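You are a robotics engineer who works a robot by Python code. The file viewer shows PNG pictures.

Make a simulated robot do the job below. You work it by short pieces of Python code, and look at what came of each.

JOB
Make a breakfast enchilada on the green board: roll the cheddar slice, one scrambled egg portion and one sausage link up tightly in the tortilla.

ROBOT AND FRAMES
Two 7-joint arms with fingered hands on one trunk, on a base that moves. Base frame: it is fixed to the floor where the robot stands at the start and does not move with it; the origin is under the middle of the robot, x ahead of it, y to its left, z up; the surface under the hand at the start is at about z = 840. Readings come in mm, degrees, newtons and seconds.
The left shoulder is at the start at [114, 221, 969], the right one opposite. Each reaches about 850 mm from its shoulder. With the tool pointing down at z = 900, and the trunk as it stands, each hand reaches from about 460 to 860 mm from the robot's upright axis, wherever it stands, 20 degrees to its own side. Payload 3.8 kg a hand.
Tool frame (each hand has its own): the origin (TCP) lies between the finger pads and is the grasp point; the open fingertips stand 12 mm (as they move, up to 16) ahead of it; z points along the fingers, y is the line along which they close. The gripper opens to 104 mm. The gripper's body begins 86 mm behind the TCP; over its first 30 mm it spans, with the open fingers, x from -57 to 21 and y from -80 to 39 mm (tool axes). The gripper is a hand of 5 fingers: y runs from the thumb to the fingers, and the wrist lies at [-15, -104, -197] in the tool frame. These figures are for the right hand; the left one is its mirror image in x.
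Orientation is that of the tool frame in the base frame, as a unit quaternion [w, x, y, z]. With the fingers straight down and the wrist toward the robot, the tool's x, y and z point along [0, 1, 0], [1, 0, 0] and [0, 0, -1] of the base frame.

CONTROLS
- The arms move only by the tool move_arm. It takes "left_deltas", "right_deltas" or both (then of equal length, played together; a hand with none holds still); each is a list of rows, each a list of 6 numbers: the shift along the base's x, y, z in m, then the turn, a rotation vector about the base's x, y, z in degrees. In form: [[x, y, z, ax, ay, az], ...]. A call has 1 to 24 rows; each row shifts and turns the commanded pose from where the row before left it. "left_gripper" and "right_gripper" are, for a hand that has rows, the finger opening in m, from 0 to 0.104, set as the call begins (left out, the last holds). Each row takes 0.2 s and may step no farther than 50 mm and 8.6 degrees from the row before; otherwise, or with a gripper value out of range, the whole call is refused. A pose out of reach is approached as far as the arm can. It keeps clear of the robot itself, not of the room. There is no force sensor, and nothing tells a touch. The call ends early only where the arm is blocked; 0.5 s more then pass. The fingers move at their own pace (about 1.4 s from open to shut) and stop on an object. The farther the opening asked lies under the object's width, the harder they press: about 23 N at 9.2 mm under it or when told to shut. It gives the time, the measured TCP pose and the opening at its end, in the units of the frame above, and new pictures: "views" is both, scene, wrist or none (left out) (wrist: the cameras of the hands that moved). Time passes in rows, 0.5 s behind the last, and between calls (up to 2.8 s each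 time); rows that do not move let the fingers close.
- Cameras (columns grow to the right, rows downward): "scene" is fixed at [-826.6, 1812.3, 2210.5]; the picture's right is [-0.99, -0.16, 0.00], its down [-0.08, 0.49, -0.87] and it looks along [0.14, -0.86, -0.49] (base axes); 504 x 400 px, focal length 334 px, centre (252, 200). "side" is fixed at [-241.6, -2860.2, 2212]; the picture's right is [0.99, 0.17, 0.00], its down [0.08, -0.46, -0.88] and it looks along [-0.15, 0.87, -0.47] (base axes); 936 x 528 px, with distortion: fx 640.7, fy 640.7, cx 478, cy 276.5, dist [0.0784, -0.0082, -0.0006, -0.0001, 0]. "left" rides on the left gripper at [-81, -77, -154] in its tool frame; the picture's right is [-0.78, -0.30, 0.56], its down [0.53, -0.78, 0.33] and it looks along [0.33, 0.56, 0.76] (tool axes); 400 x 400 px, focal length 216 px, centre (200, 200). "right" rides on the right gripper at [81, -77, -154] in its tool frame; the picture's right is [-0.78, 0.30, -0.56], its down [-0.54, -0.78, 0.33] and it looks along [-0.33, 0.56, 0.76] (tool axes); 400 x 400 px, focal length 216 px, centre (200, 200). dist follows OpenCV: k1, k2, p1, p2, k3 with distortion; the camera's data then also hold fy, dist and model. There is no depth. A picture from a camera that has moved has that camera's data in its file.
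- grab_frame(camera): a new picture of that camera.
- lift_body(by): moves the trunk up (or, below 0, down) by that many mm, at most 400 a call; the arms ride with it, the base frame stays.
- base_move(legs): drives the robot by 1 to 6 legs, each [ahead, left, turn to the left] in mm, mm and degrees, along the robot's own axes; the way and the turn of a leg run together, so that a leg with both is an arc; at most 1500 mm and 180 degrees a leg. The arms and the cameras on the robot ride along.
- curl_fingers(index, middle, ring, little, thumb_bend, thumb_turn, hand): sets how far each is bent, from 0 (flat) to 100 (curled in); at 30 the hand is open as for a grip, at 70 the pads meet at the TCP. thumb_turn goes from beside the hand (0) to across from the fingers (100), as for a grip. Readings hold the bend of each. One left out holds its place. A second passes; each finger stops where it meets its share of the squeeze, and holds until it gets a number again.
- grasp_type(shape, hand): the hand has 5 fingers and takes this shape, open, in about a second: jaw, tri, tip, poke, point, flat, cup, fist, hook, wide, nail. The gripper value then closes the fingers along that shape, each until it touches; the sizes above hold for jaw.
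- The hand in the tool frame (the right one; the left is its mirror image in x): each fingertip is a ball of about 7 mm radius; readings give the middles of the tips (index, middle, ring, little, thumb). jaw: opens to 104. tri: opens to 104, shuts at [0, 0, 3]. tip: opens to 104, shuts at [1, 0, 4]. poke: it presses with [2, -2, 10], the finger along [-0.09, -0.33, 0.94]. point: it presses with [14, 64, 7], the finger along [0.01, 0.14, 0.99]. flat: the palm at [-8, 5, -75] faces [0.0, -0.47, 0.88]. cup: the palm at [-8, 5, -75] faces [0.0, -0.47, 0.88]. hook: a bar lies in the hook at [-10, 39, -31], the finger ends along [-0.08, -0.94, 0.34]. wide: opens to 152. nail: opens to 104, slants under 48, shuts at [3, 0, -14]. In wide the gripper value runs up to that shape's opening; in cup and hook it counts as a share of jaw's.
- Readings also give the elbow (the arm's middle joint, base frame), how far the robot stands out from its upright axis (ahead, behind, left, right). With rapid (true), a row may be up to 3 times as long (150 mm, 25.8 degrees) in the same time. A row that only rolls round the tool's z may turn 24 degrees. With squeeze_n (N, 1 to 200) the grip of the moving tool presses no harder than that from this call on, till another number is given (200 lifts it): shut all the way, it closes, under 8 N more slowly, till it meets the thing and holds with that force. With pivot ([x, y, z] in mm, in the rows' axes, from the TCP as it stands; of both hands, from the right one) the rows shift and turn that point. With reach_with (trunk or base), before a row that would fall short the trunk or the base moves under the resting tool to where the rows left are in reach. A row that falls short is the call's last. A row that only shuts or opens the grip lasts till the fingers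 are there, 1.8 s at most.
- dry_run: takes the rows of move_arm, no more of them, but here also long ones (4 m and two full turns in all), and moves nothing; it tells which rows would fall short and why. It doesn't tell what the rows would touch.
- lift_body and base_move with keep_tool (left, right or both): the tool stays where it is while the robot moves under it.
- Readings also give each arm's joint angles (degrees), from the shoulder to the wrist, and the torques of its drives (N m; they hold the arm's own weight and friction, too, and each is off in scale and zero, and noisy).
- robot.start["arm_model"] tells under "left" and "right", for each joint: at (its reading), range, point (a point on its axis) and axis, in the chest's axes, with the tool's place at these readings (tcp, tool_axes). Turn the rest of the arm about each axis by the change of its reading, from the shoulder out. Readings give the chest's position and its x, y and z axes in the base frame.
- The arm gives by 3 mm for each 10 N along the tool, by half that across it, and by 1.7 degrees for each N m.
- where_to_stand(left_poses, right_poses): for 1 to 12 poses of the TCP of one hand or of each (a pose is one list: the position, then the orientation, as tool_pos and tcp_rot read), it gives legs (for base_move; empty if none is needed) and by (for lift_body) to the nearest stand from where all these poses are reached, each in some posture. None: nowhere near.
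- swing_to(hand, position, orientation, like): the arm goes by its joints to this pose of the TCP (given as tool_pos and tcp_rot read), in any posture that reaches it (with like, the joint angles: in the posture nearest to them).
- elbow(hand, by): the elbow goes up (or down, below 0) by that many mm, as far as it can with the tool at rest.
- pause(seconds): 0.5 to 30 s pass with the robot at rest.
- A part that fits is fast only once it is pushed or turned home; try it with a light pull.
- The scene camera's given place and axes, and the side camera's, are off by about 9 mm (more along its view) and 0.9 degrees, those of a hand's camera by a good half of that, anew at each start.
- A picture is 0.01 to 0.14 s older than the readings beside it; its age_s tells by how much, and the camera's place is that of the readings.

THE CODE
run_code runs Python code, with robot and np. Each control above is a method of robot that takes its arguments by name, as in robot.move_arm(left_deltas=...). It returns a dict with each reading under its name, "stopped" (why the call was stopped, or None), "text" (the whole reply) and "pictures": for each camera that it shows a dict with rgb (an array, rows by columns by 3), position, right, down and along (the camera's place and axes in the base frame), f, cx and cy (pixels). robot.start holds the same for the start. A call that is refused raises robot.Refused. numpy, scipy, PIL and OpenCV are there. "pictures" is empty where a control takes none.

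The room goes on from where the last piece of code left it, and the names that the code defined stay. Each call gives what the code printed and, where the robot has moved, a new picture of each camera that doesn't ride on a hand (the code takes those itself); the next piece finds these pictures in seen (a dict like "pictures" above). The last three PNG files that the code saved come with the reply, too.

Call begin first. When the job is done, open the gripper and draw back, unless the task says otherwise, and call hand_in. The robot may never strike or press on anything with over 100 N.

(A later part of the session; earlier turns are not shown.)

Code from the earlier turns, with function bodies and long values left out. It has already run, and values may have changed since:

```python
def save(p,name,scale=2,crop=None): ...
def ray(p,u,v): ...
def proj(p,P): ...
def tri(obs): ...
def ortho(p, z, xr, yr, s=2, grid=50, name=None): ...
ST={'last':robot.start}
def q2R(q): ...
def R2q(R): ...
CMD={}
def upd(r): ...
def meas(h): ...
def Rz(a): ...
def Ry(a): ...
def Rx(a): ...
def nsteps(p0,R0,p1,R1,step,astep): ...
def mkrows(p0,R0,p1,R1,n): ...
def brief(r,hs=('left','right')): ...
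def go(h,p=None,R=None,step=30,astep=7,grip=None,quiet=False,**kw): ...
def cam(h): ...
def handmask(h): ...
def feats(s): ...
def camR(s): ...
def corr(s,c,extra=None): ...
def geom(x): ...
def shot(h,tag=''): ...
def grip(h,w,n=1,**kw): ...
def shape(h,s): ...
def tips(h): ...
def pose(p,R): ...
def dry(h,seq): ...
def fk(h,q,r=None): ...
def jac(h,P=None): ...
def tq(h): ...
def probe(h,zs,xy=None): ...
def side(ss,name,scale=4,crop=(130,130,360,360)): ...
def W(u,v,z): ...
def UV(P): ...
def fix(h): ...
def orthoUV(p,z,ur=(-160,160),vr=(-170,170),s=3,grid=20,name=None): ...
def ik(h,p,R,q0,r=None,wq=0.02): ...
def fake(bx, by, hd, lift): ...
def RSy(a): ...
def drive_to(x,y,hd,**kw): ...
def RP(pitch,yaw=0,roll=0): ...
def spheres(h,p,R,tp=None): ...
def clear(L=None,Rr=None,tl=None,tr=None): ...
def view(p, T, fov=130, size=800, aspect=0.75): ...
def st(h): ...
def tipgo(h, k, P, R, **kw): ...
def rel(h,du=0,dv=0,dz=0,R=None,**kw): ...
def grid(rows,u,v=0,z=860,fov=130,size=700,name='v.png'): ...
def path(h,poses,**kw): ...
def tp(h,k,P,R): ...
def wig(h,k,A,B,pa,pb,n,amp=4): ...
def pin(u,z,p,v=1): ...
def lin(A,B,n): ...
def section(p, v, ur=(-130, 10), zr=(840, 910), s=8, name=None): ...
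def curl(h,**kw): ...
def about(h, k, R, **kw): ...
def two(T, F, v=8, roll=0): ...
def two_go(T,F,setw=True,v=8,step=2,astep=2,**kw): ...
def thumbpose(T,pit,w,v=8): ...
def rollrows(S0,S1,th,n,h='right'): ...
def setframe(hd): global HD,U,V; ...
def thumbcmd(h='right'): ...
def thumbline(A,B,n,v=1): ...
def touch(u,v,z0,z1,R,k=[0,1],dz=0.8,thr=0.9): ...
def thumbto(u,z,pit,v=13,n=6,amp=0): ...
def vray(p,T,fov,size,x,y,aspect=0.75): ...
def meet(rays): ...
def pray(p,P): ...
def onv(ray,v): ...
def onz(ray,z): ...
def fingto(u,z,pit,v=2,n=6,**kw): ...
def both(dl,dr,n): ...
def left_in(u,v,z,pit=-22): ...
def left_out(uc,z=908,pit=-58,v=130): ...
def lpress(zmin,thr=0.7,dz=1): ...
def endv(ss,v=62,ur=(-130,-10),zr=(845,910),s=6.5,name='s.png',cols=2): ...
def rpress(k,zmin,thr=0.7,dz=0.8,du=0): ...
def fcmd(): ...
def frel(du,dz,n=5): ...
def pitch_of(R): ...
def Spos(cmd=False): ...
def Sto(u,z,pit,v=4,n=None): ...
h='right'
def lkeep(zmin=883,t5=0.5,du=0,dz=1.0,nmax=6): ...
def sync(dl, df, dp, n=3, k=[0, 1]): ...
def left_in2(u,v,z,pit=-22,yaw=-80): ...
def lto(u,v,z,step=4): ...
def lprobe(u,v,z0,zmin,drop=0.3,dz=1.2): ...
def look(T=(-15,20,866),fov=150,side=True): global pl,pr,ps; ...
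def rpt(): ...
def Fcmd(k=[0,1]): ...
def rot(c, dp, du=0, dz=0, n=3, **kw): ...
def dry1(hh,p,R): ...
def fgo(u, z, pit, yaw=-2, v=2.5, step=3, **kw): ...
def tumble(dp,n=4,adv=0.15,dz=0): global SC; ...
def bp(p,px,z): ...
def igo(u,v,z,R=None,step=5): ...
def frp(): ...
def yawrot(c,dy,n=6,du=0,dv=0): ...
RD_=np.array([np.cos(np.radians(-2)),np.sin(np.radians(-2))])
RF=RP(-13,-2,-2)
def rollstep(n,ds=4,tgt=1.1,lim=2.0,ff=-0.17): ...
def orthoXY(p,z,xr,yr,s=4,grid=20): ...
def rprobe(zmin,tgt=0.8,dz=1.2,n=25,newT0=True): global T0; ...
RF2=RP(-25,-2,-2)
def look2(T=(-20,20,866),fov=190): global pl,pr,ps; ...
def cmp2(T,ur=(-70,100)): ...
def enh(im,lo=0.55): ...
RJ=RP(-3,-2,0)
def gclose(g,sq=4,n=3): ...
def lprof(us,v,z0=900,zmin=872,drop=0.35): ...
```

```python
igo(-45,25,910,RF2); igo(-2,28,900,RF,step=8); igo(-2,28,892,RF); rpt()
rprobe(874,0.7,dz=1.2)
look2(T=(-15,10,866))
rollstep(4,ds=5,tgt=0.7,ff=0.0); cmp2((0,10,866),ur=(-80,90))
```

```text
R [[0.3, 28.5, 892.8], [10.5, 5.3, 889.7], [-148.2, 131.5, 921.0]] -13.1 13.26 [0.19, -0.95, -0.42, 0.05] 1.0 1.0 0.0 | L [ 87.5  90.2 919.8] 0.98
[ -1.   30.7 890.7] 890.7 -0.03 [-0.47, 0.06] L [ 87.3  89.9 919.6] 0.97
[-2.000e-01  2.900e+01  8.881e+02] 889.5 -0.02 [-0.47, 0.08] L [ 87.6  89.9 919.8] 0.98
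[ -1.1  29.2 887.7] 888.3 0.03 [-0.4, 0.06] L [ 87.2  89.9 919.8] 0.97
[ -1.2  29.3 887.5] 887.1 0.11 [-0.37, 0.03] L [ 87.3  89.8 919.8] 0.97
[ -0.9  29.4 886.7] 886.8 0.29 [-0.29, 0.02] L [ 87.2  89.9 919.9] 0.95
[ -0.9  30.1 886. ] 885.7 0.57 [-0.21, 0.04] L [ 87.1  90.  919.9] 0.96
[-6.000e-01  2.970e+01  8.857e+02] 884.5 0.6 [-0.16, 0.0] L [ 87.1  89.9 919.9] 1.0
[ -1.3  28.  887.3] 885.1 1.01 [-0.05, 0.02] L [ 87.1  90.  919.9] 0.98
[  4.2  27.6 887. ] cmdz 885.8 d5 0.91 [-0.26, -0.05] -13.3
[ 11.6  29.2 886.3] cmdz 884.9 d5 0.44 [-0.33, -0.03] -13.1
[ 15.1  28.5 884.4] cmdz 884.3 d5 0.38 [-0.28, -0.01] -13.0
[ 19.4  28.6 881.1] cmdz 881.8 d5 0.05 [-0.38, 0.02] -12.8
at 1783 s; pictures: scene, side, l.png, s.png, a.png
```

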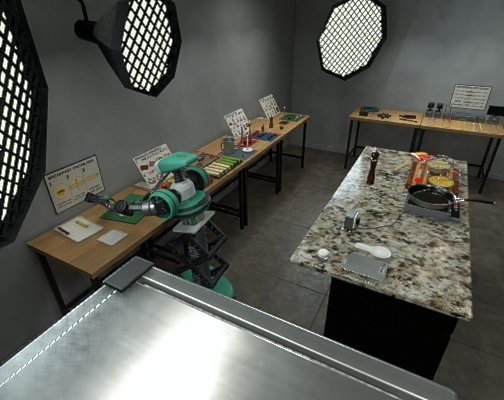

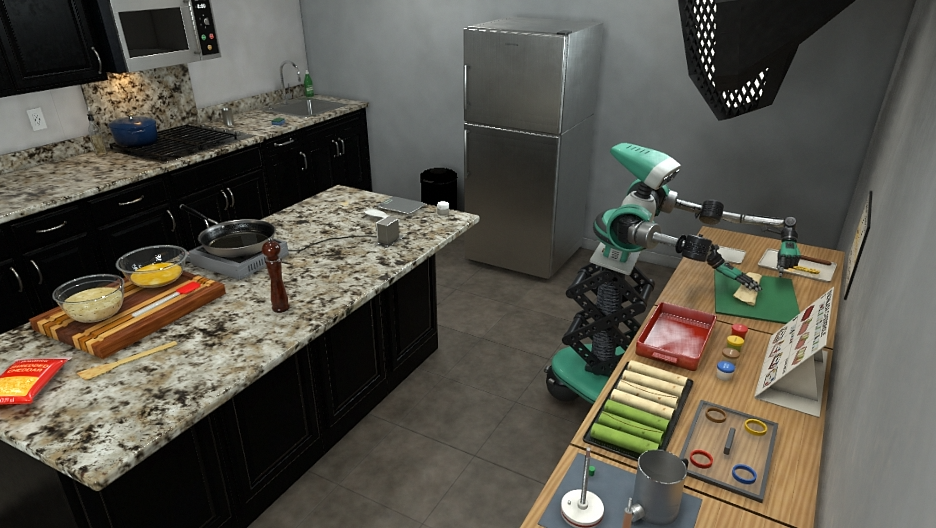

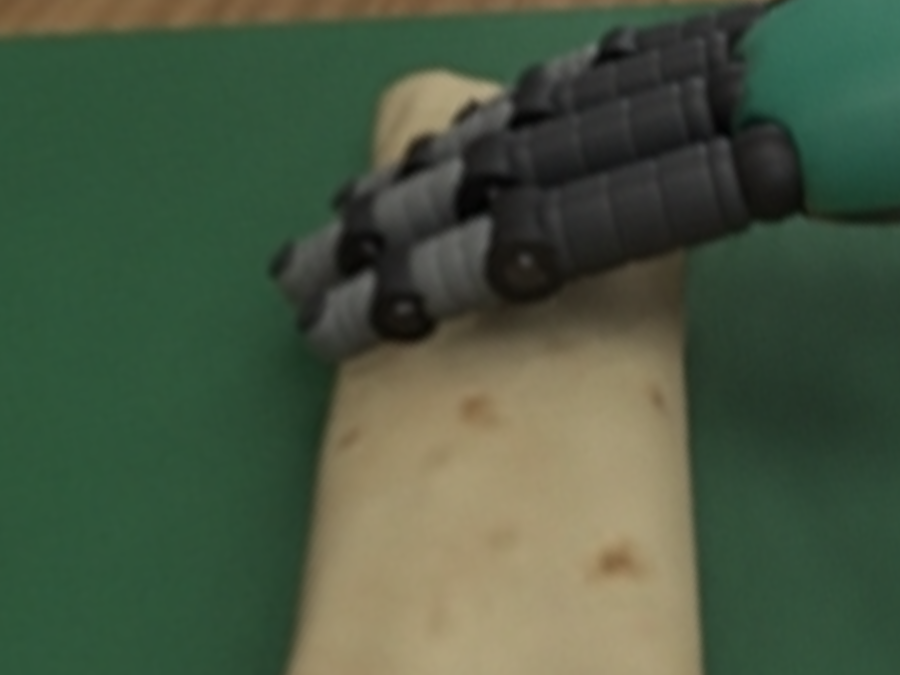

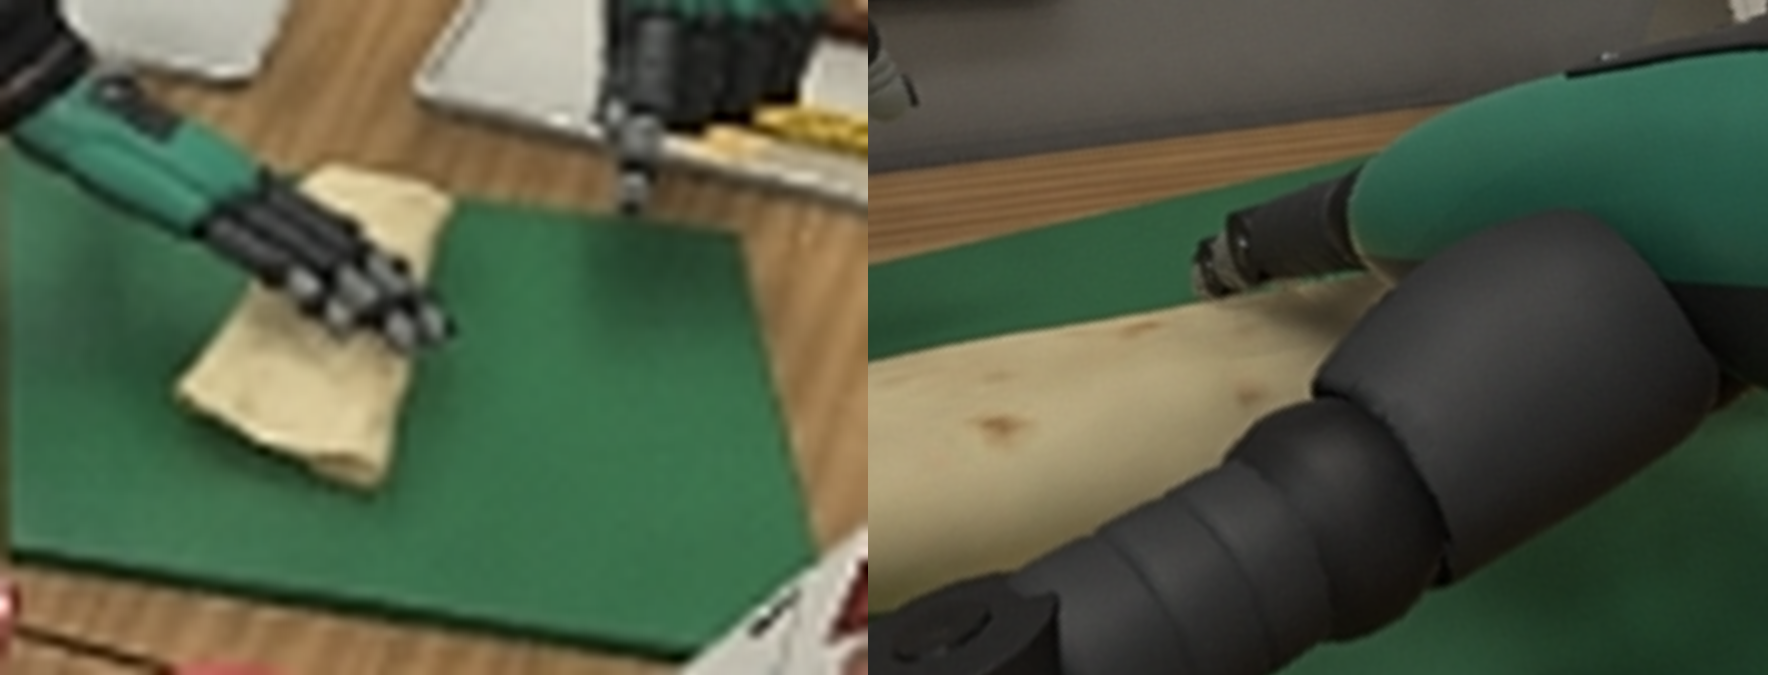

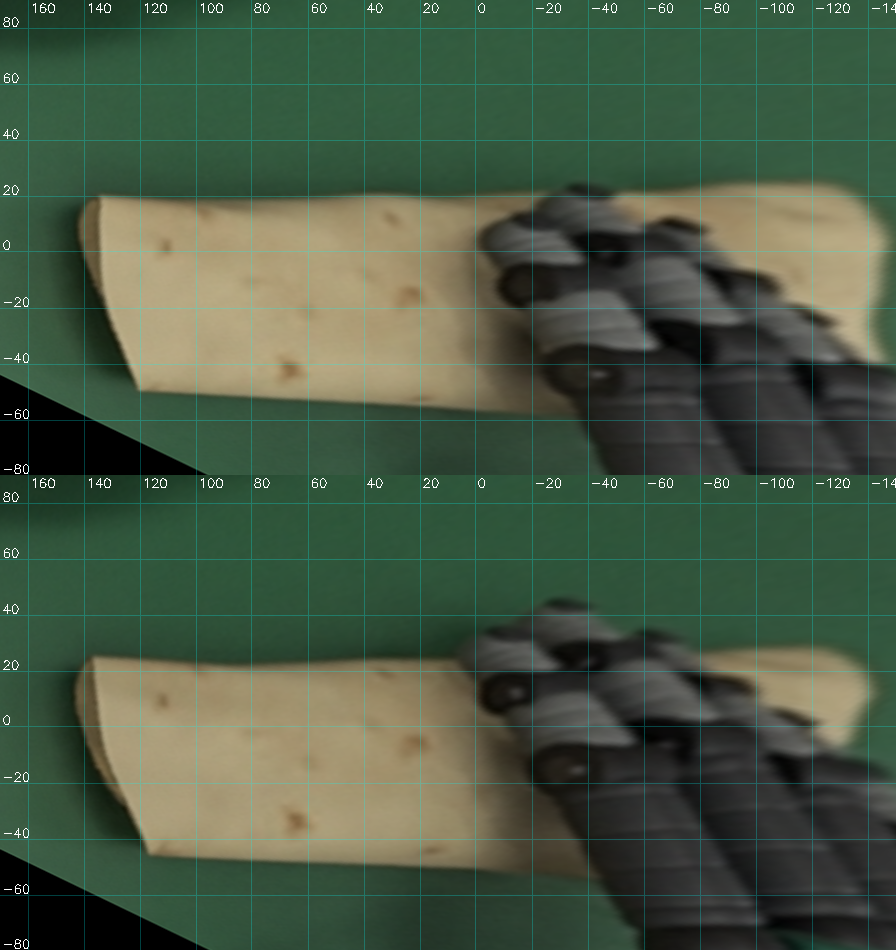

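```python
rel(h,dz=60,step=10,quiet=True)
upd(robot.move_arm(right_deltas=[[0]*6],squeeze_n=25))
fix(h); go(h,W(-14,18,960),RJ,step=20,astep=5,quiet=True); shape(h,'jaw')
def tgo(u,v,z,R,step=8,**kw):
    e=meas(h)[0]-CMD[h][0]; return go(h,W(u,v,z)-e,R,step=step,astep=4,quiet=True,**kw)
tgo(-14,18,915,RJ,step=15,grip=104); print(np.round(UV(tips(h)),1))
tgo(-14,18,872,RJ,step=6); print(np.round(UV(tips(h)),1), ST['last']['right_grip_width'])
for g in (85,72,64,58): gclose(g,sq=4)
look2(T=(-14,10,866))
```

```text
[[ 44.7  21.1 914.9]
 [ 44.4   3.9 914.3]
 [ 44.  -11.7 918.9]
 [ 39.  -27.6 936.4]
 [-72.9  19.9 908.8]]
[[ 44.   23.3 870.7]
 [ 43.7   6.1 870.1]
 [ 43.3  -9.5 874.7]
 [ 38.3 -25.4 892.2]
 [-73.6  22.1 864.6]] 98.9
85 86.4 [[35.5, 23.1, 870.0], [33.6, 6.0, 870.1], [33.9, -10.1, 873.4], [-65.6, 21.2, 864.9]] [37.0, 37.0, 37.0, 38.0, 37.0, 98.0]
72 73.1 [[27.3, 23.8, 869.0], [28.1, 6.7, 869.3], [27.6, -9.0, 873.4], [-57.9, 21.3, 864.8]] [42.0, 42.0, 42.0, 42.0, 42.0, 99.0]
64 61.8 [[22.7, 24.1, 869.0], [21.8, 6.8, 869.8], [19.1, -9.2, 873.1], [-53.1, 21.2, 865.3]] [46.0, 47.0, 49.0, 51.0, 46.0, 99.0]
58 59.2 [[22.5, 24.1, 869.0], [21.2, 6.9, 868.2], [19.1, -9.6, 872.2], [-52.0, 20.5, 866.1]] [47.0, 47.0, 49.0, 51.0, 46.0, 99.0]
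at 1796 s; pictures: scene, side, l.png, s.png
```

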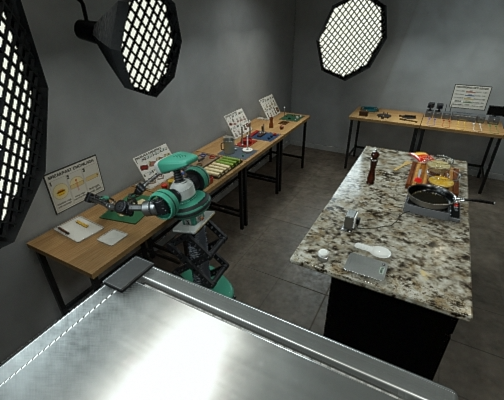

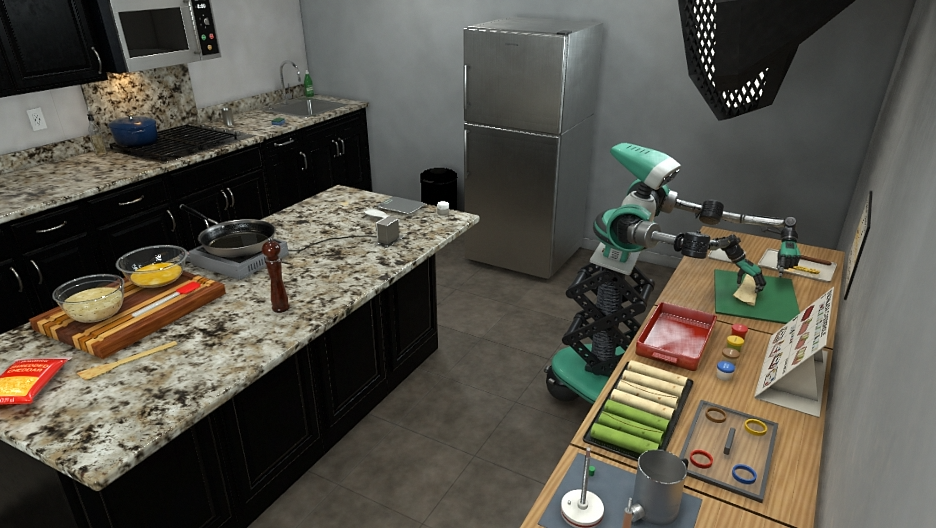

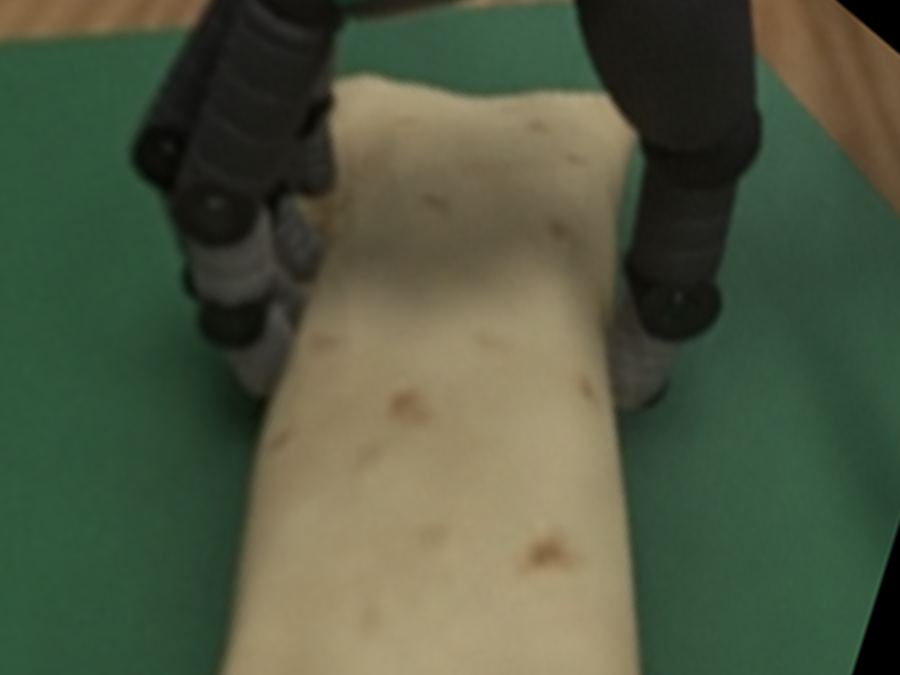

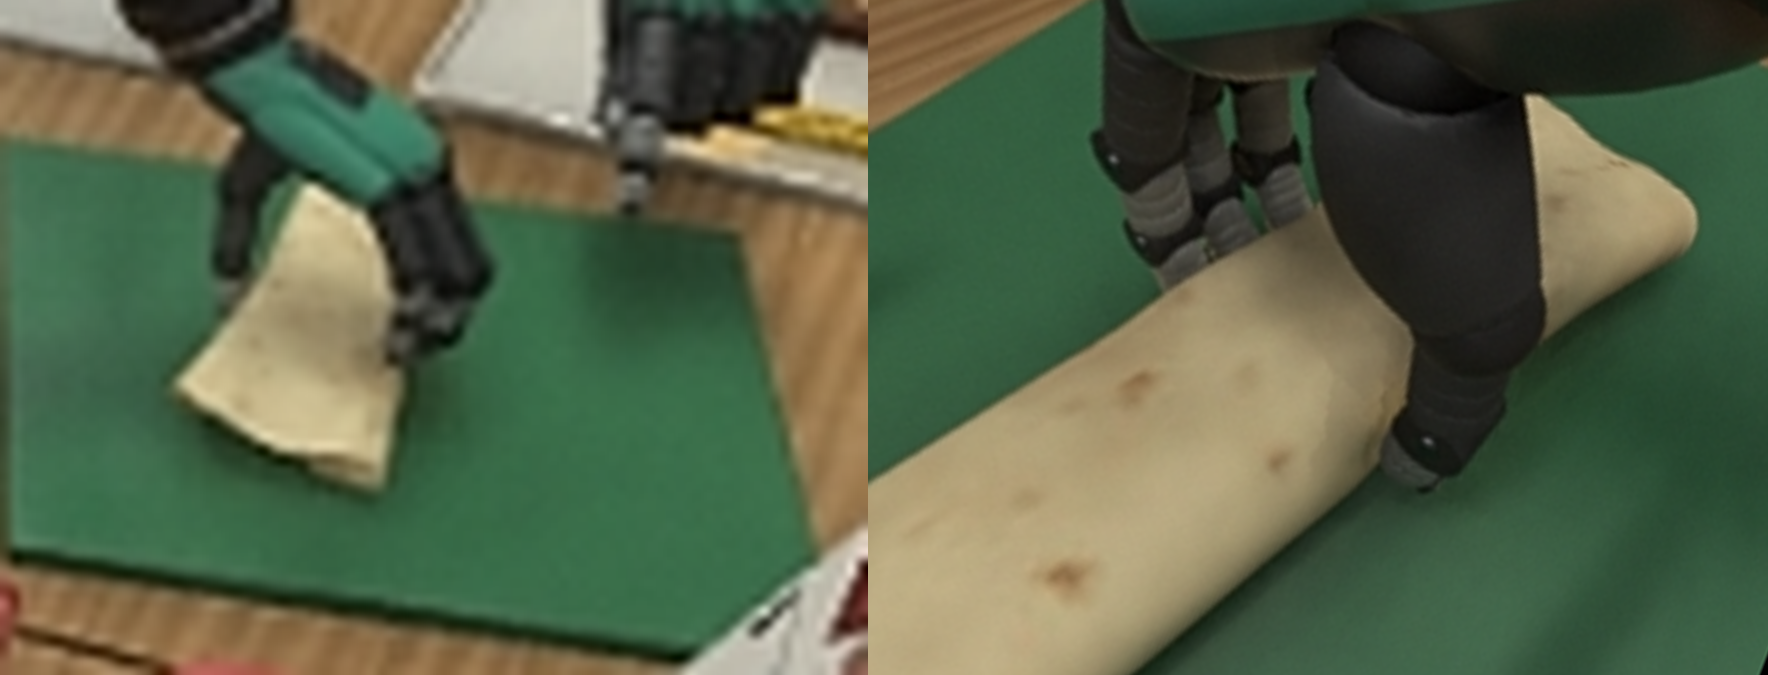

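```python
rel(h,du=55,dz=0.5,step=3,quiet=True)
for g in (68,82,100): gclose(g,sq=15)
rel(h,dz=60,step=10,quiet=True)
lto(135,90,920,step=15)
cmp2((40,10,866),ur=(-60,110))
```

```text
68 67.1 [[83.0, 21.6, 868.3], [83.0, 4.8, 869.5], [82.1, -12.2, 873.3], [0.4, 19.5, 865.3]] [44.0, 44.0, 44.0, 44.0, 45.0, 99.0]
82 85.8 [[90.8, 21.4, 870.7], [89.6, 5.1, 869.7], [89.0, -12.0, 873.9], [-6.5, 18.9, 864.4]] [38.0, 38.0, 39.0, 40.0, 37.0, 99.0]
100 97.6 [[95.5, 21.7, 870.5], [98.6, 4.3, 870.2], [98.2, -12.6, 874.5], [-14.4, 19.3, 865.7]] [33.0, 32.0, 32.0, 35.0, 33.0, 98.0]
at 1806 s; pictures: scene, side, l.png, s.png, a.png
```

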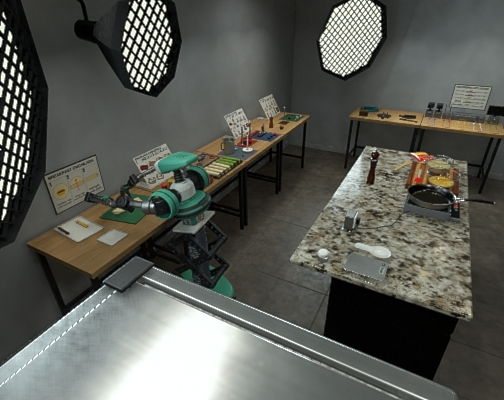

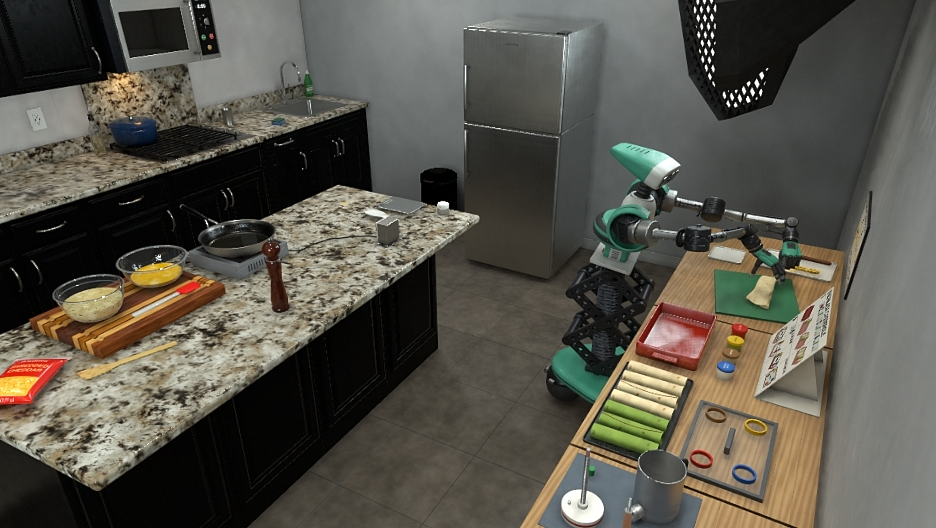

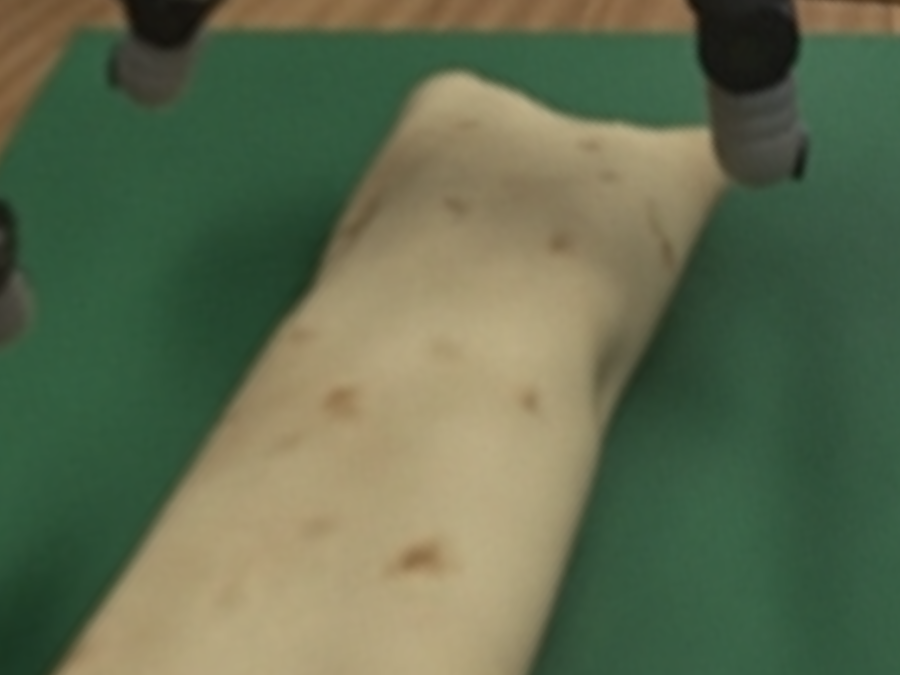

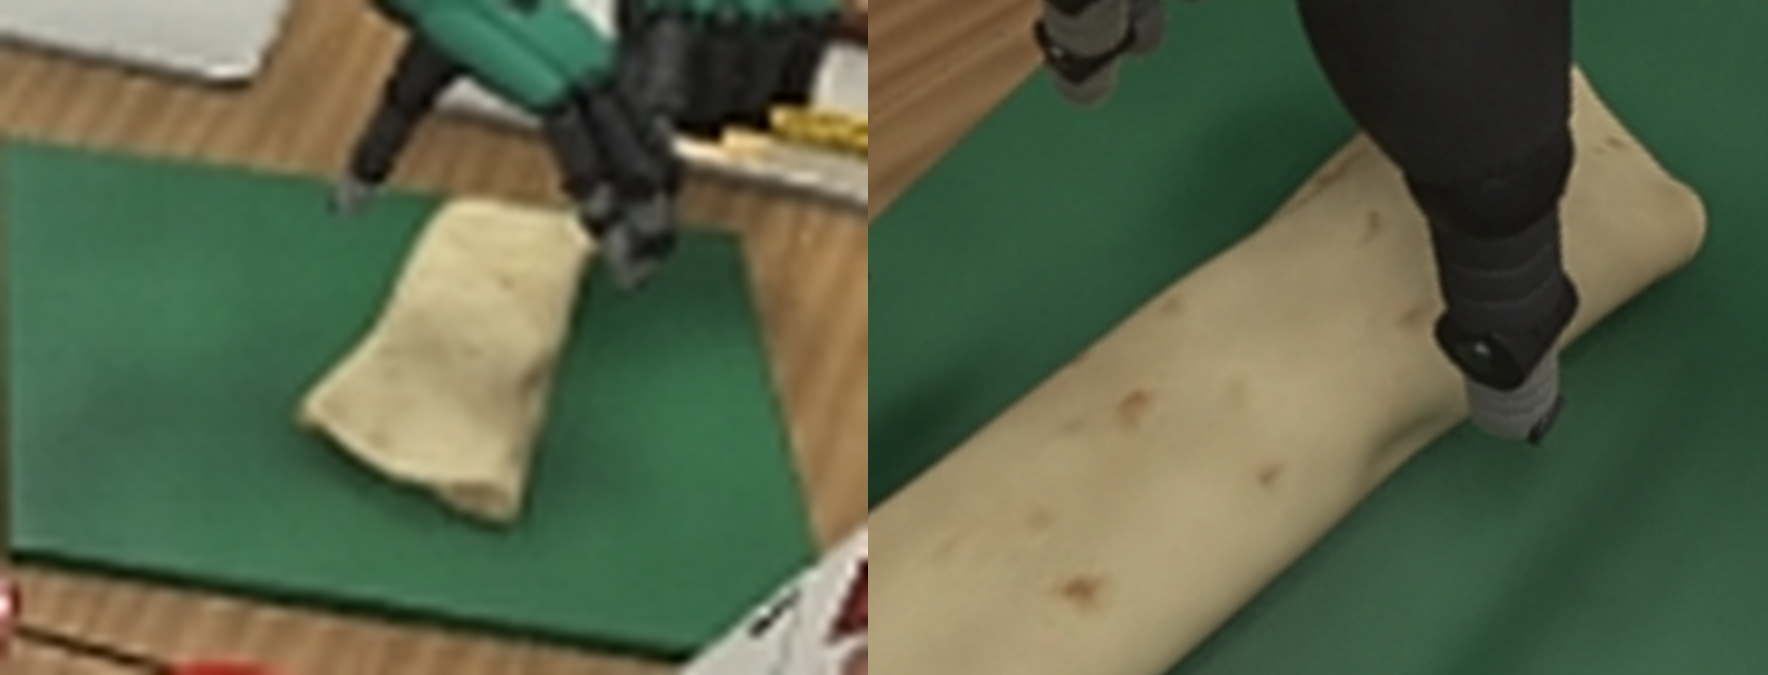

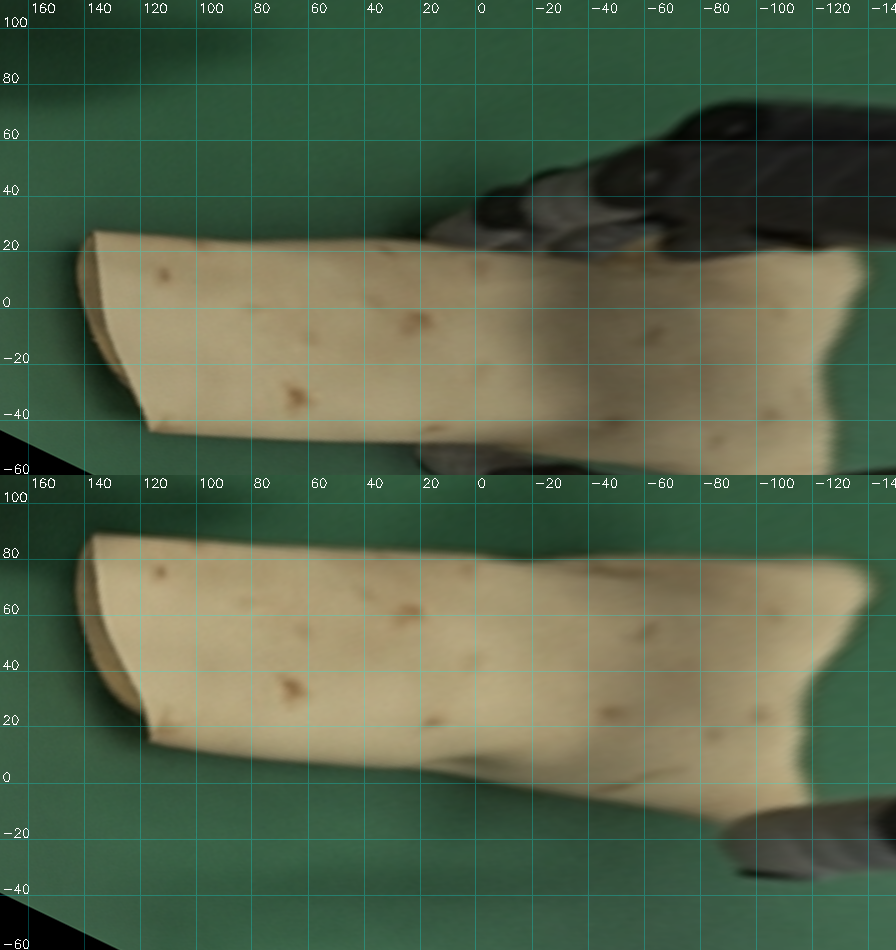

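```python
def flathand():
    upd(robot.move_arm(right_deltas=[[0]*6],squeeze_n=25))
    shape(h,'flat'); curl(h,thumb_bend=0,thumb_turn=0); curl(h,index=5,middle=5,ring=5); curl(h,index=1,middle=1,ring=1,little=0)
    upd(robot.move_arm(right_deltas=[[0]*6],squeeze_n=12)); print(ST['last']['right_fingertips'])
rel(h,dz=30,step=15,quiet=True); flathand()
RF3=RP(-28,3,-2); RD_=np.array([np.cos(np.radians(3)),np.sin(np.radians(3))])*0+RD_
print(RD_)
RF3=RP(-28,-4,-2); RD_=np.array([np.cos(np.radians(-4)),np.sin(np.radians(-4))])
fix(h); P=tp(h,0,W(36,18,930),RF3); print(dry1(h,*P), clear(Rr=P))
go(h,*P,step=15,astep=4,quiet=True); igo(36,18,897,RF3,step=8); rpt()
rprobe(878,0.8,dz=1.4)
lto(115,90,920,step=15)
look2(T=(35,10,866))
rollstep(5,ds=-4,tgt=0.9,ff=-0.05); cmp2((30,10,866),ur=(-60,110))
```

```text
[[11.8, 95.3, -22.8], [-10.7, 104.6, -18.3], [-33.7, 97.3, -22.9], [-55.4, 78.0, -38.1], [107.9, -47.1, -89.4]]
[ 0.99939083 -0.0348995 ]
every row is in reach right fingertips at the last pose, as now bent (base frame): [[542.0, -269.0, 931.0], [543.0, -295.0, 932.0], [526.0, -311.0, 933.0], [495.0, -322.0, 938.0], [434.0, -121.0, 920.0]] (111, 0, 0, 902, 873)
R [[34.9, 19.8, 897.9], [43.4, -3.4, 899.0], [-114.2, 127.6, 887.5]] -27.5 14.25 [-0.01, -0.99, -0.72, 0.06] 1.0 1.0 0.0 | L [ 94.1  89.7 919.4] 1.0
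[ 35.1  18.8 894.8] 895.5 0.04 [-0.6, 0.0] L [ 93.9  89.5 919.4] 0.99
[ 35.4  18.7 894.4] 894.1 -0.05 [-0.76, 0.09] L [ 94.   89.6 919.3] 1.01
[ 35.5  18.6 892.9] 892.7 -0.07 [-0.64, 0.07] L [ 94.   89.6 919.3] 1.0
[ 35.7  18.5 891.5] 891.3 -0.07 [-0.72, 0.03] L [ 93.9  89.6 919.3] 0.98
[ 34.7  19.1 889.6] 889.9 -0.01 [-0.7, 0.07] L [ 94.   89.6 919.3] 1.01
[ 34.6  18.  890.7] 889.3 0.1 [-0.68, 0.05] L [ 93.9  89.6 919.3] 1.01
[ 36.2  18.5 888.4] 888.4 0.19 [-0.53, 0.07] L [ 93.7  89.6 919.5] 0.98
[ 34.8  19.  888.5] 887.5 0.31 [-0.35, -0.03] L [ 93.6  89.5 919.5] 0.98
[ 34.   20.9 888.5] 887.1 0.36 [-0.28, -0.02] L [ 93.6  89.6 919.6] 0.97
[ 33.8  18.4 889.4] 887.1 0.64 [-0.16, -0.03] L [ 93.5  89.5 919.7] 1.0
[ 33.2  17.9 887.7] 885.7 0.79 [-0.08, -0.01] L [ 93.5  89.5 919.7] 1.0
[ 35.2  18.6 888.1] 885.5 1.14 [0.07, 0.01] L [ 93.3  89.6 919.8] 1.01
[ 32.5  17.7 889.3] cmdz 886.4 d5 1.05 [0.25, -0.09] -28.4
[ 29.5  18.5 889.7] cmdz 886.6 d5 1.1 [-0.06, -0.07] -28.2
[ 25.   21.  888.5] cmdz 885.7 d5 0.94 [-0.2, -0.01] -28.3
[ 19.5  21.  887.5] cmdz 885.9 d5 0.99 [-0.22, 0.01] -28.3
[ 14.5  20.4 888.7] cmdz 886.3 d5 0.75 [-0.3, 0.02] -28.2
at 1828 s; pictures: scene, side, l.png, s.png, a.png
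```

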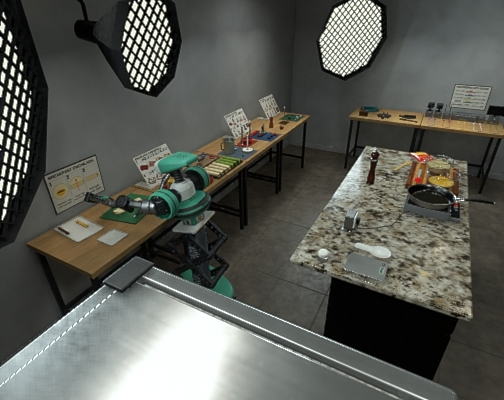

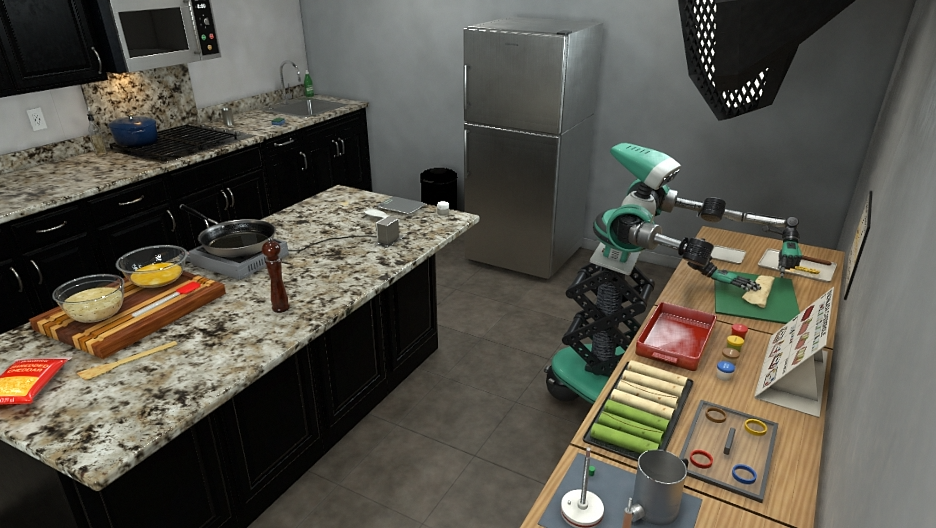

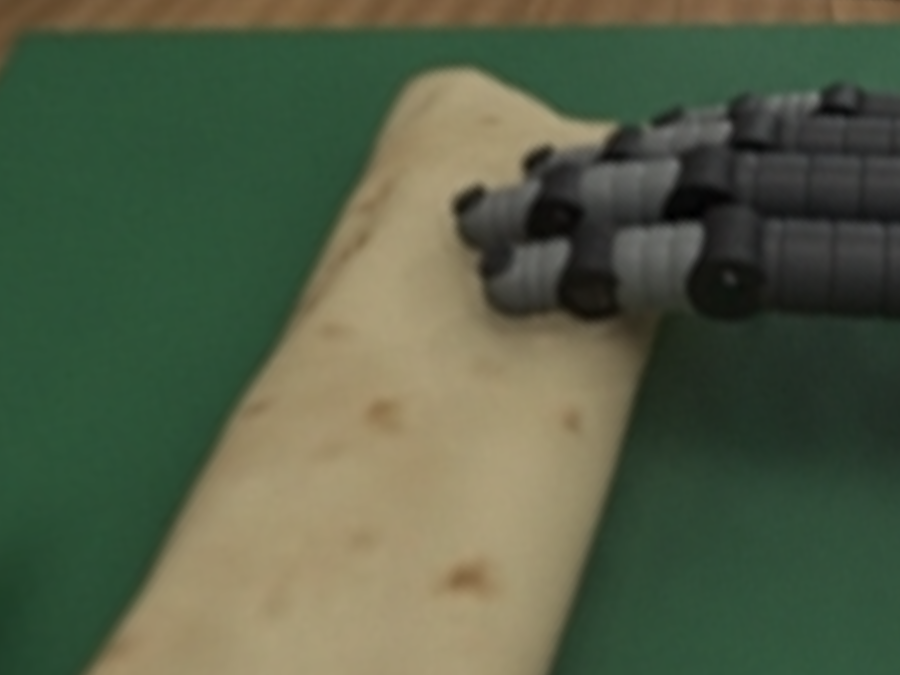

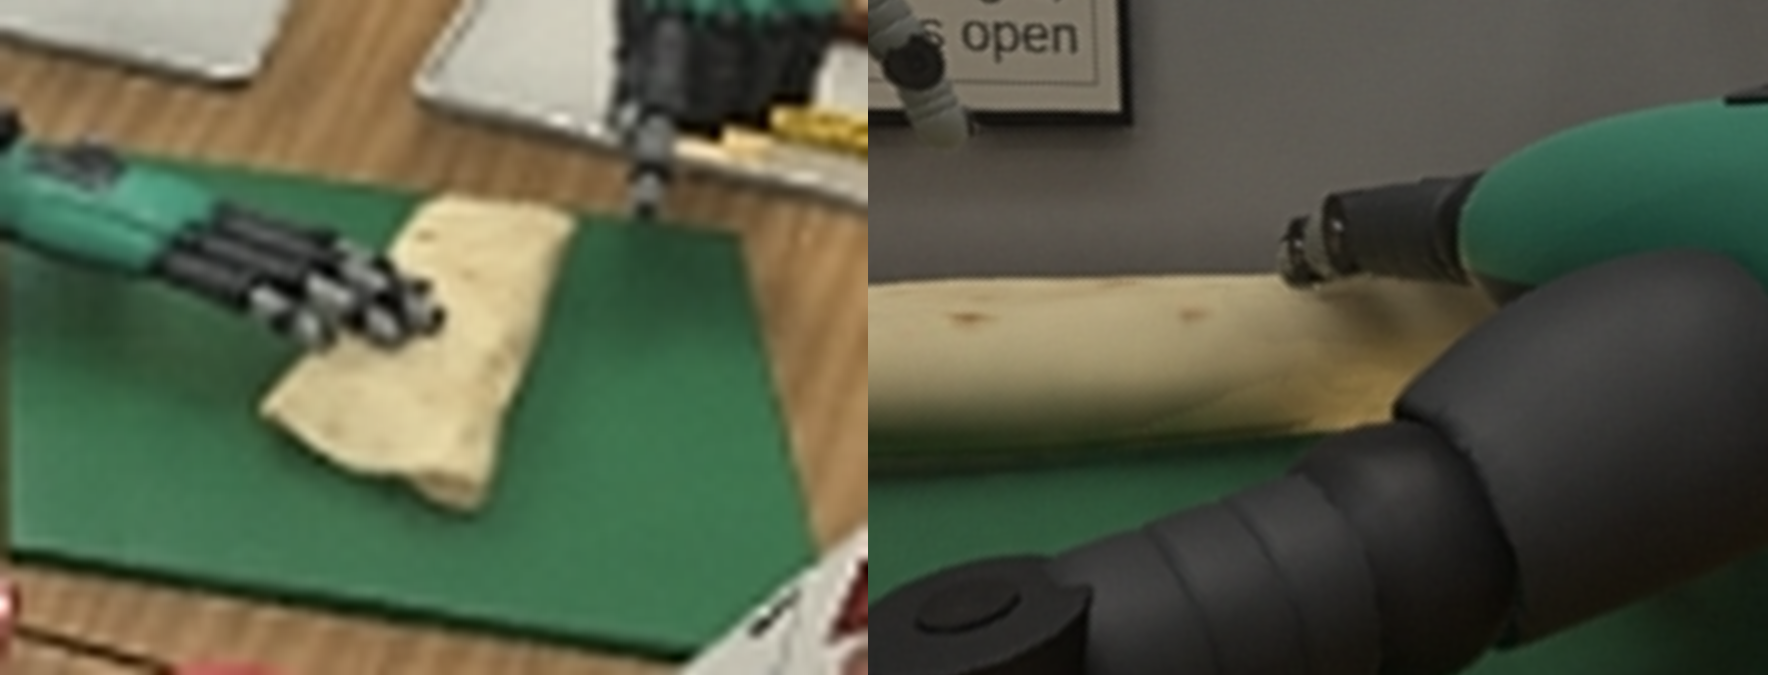

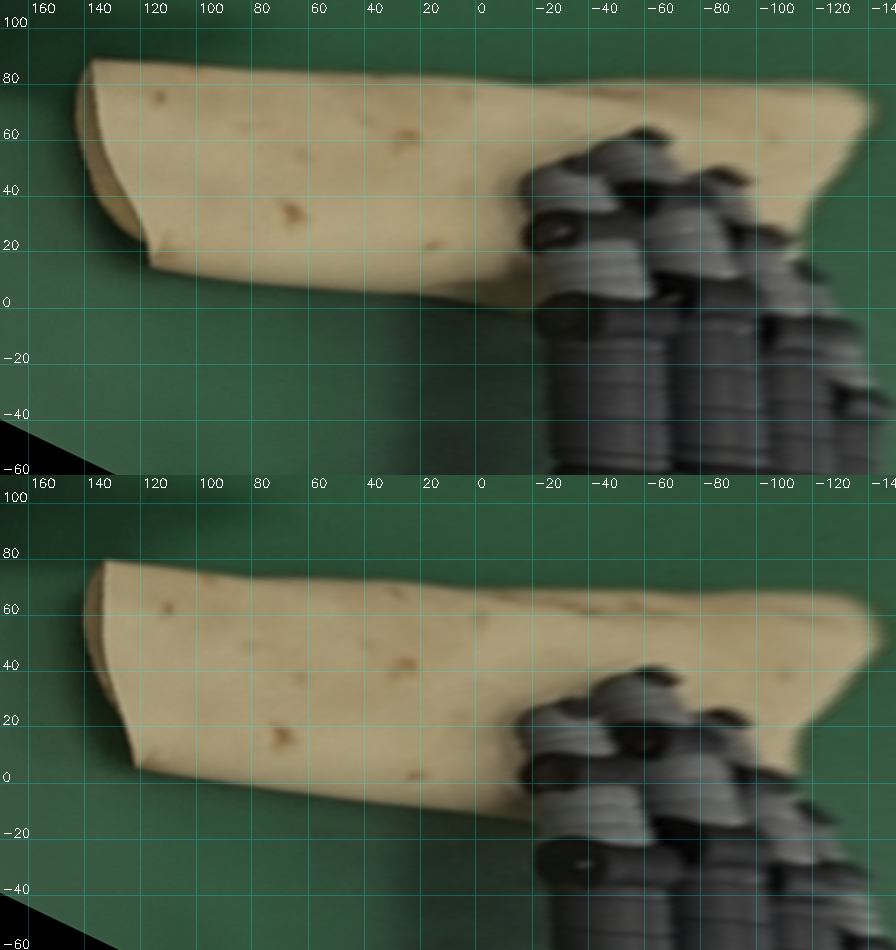

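```python
rollstep(4,ds=-4,tgt=0.9,ff=-0.03); cmp2((20,10,866),ur=(-60,110))
```

```text
[ 10.3  20.4 887.2] cmdz 886.1 d5 0.8 [-0.19, 0.02] -28.2
[  6.8  20.9 887.1] cmdz 885.9 d5 0.78 [-0.27, 0.01] -28.2
[  3.6  20.3 886.3] cmdz 884.7 d5 0.78 [-0.31, 0.01] -28.2
[ -1.3  22.  887.1] cmdz 883.8 d5 0.47 [-0.29, 0.05] -28.1
at 1831 s; pictures: scene, side, l.png, s.png, a.png
```

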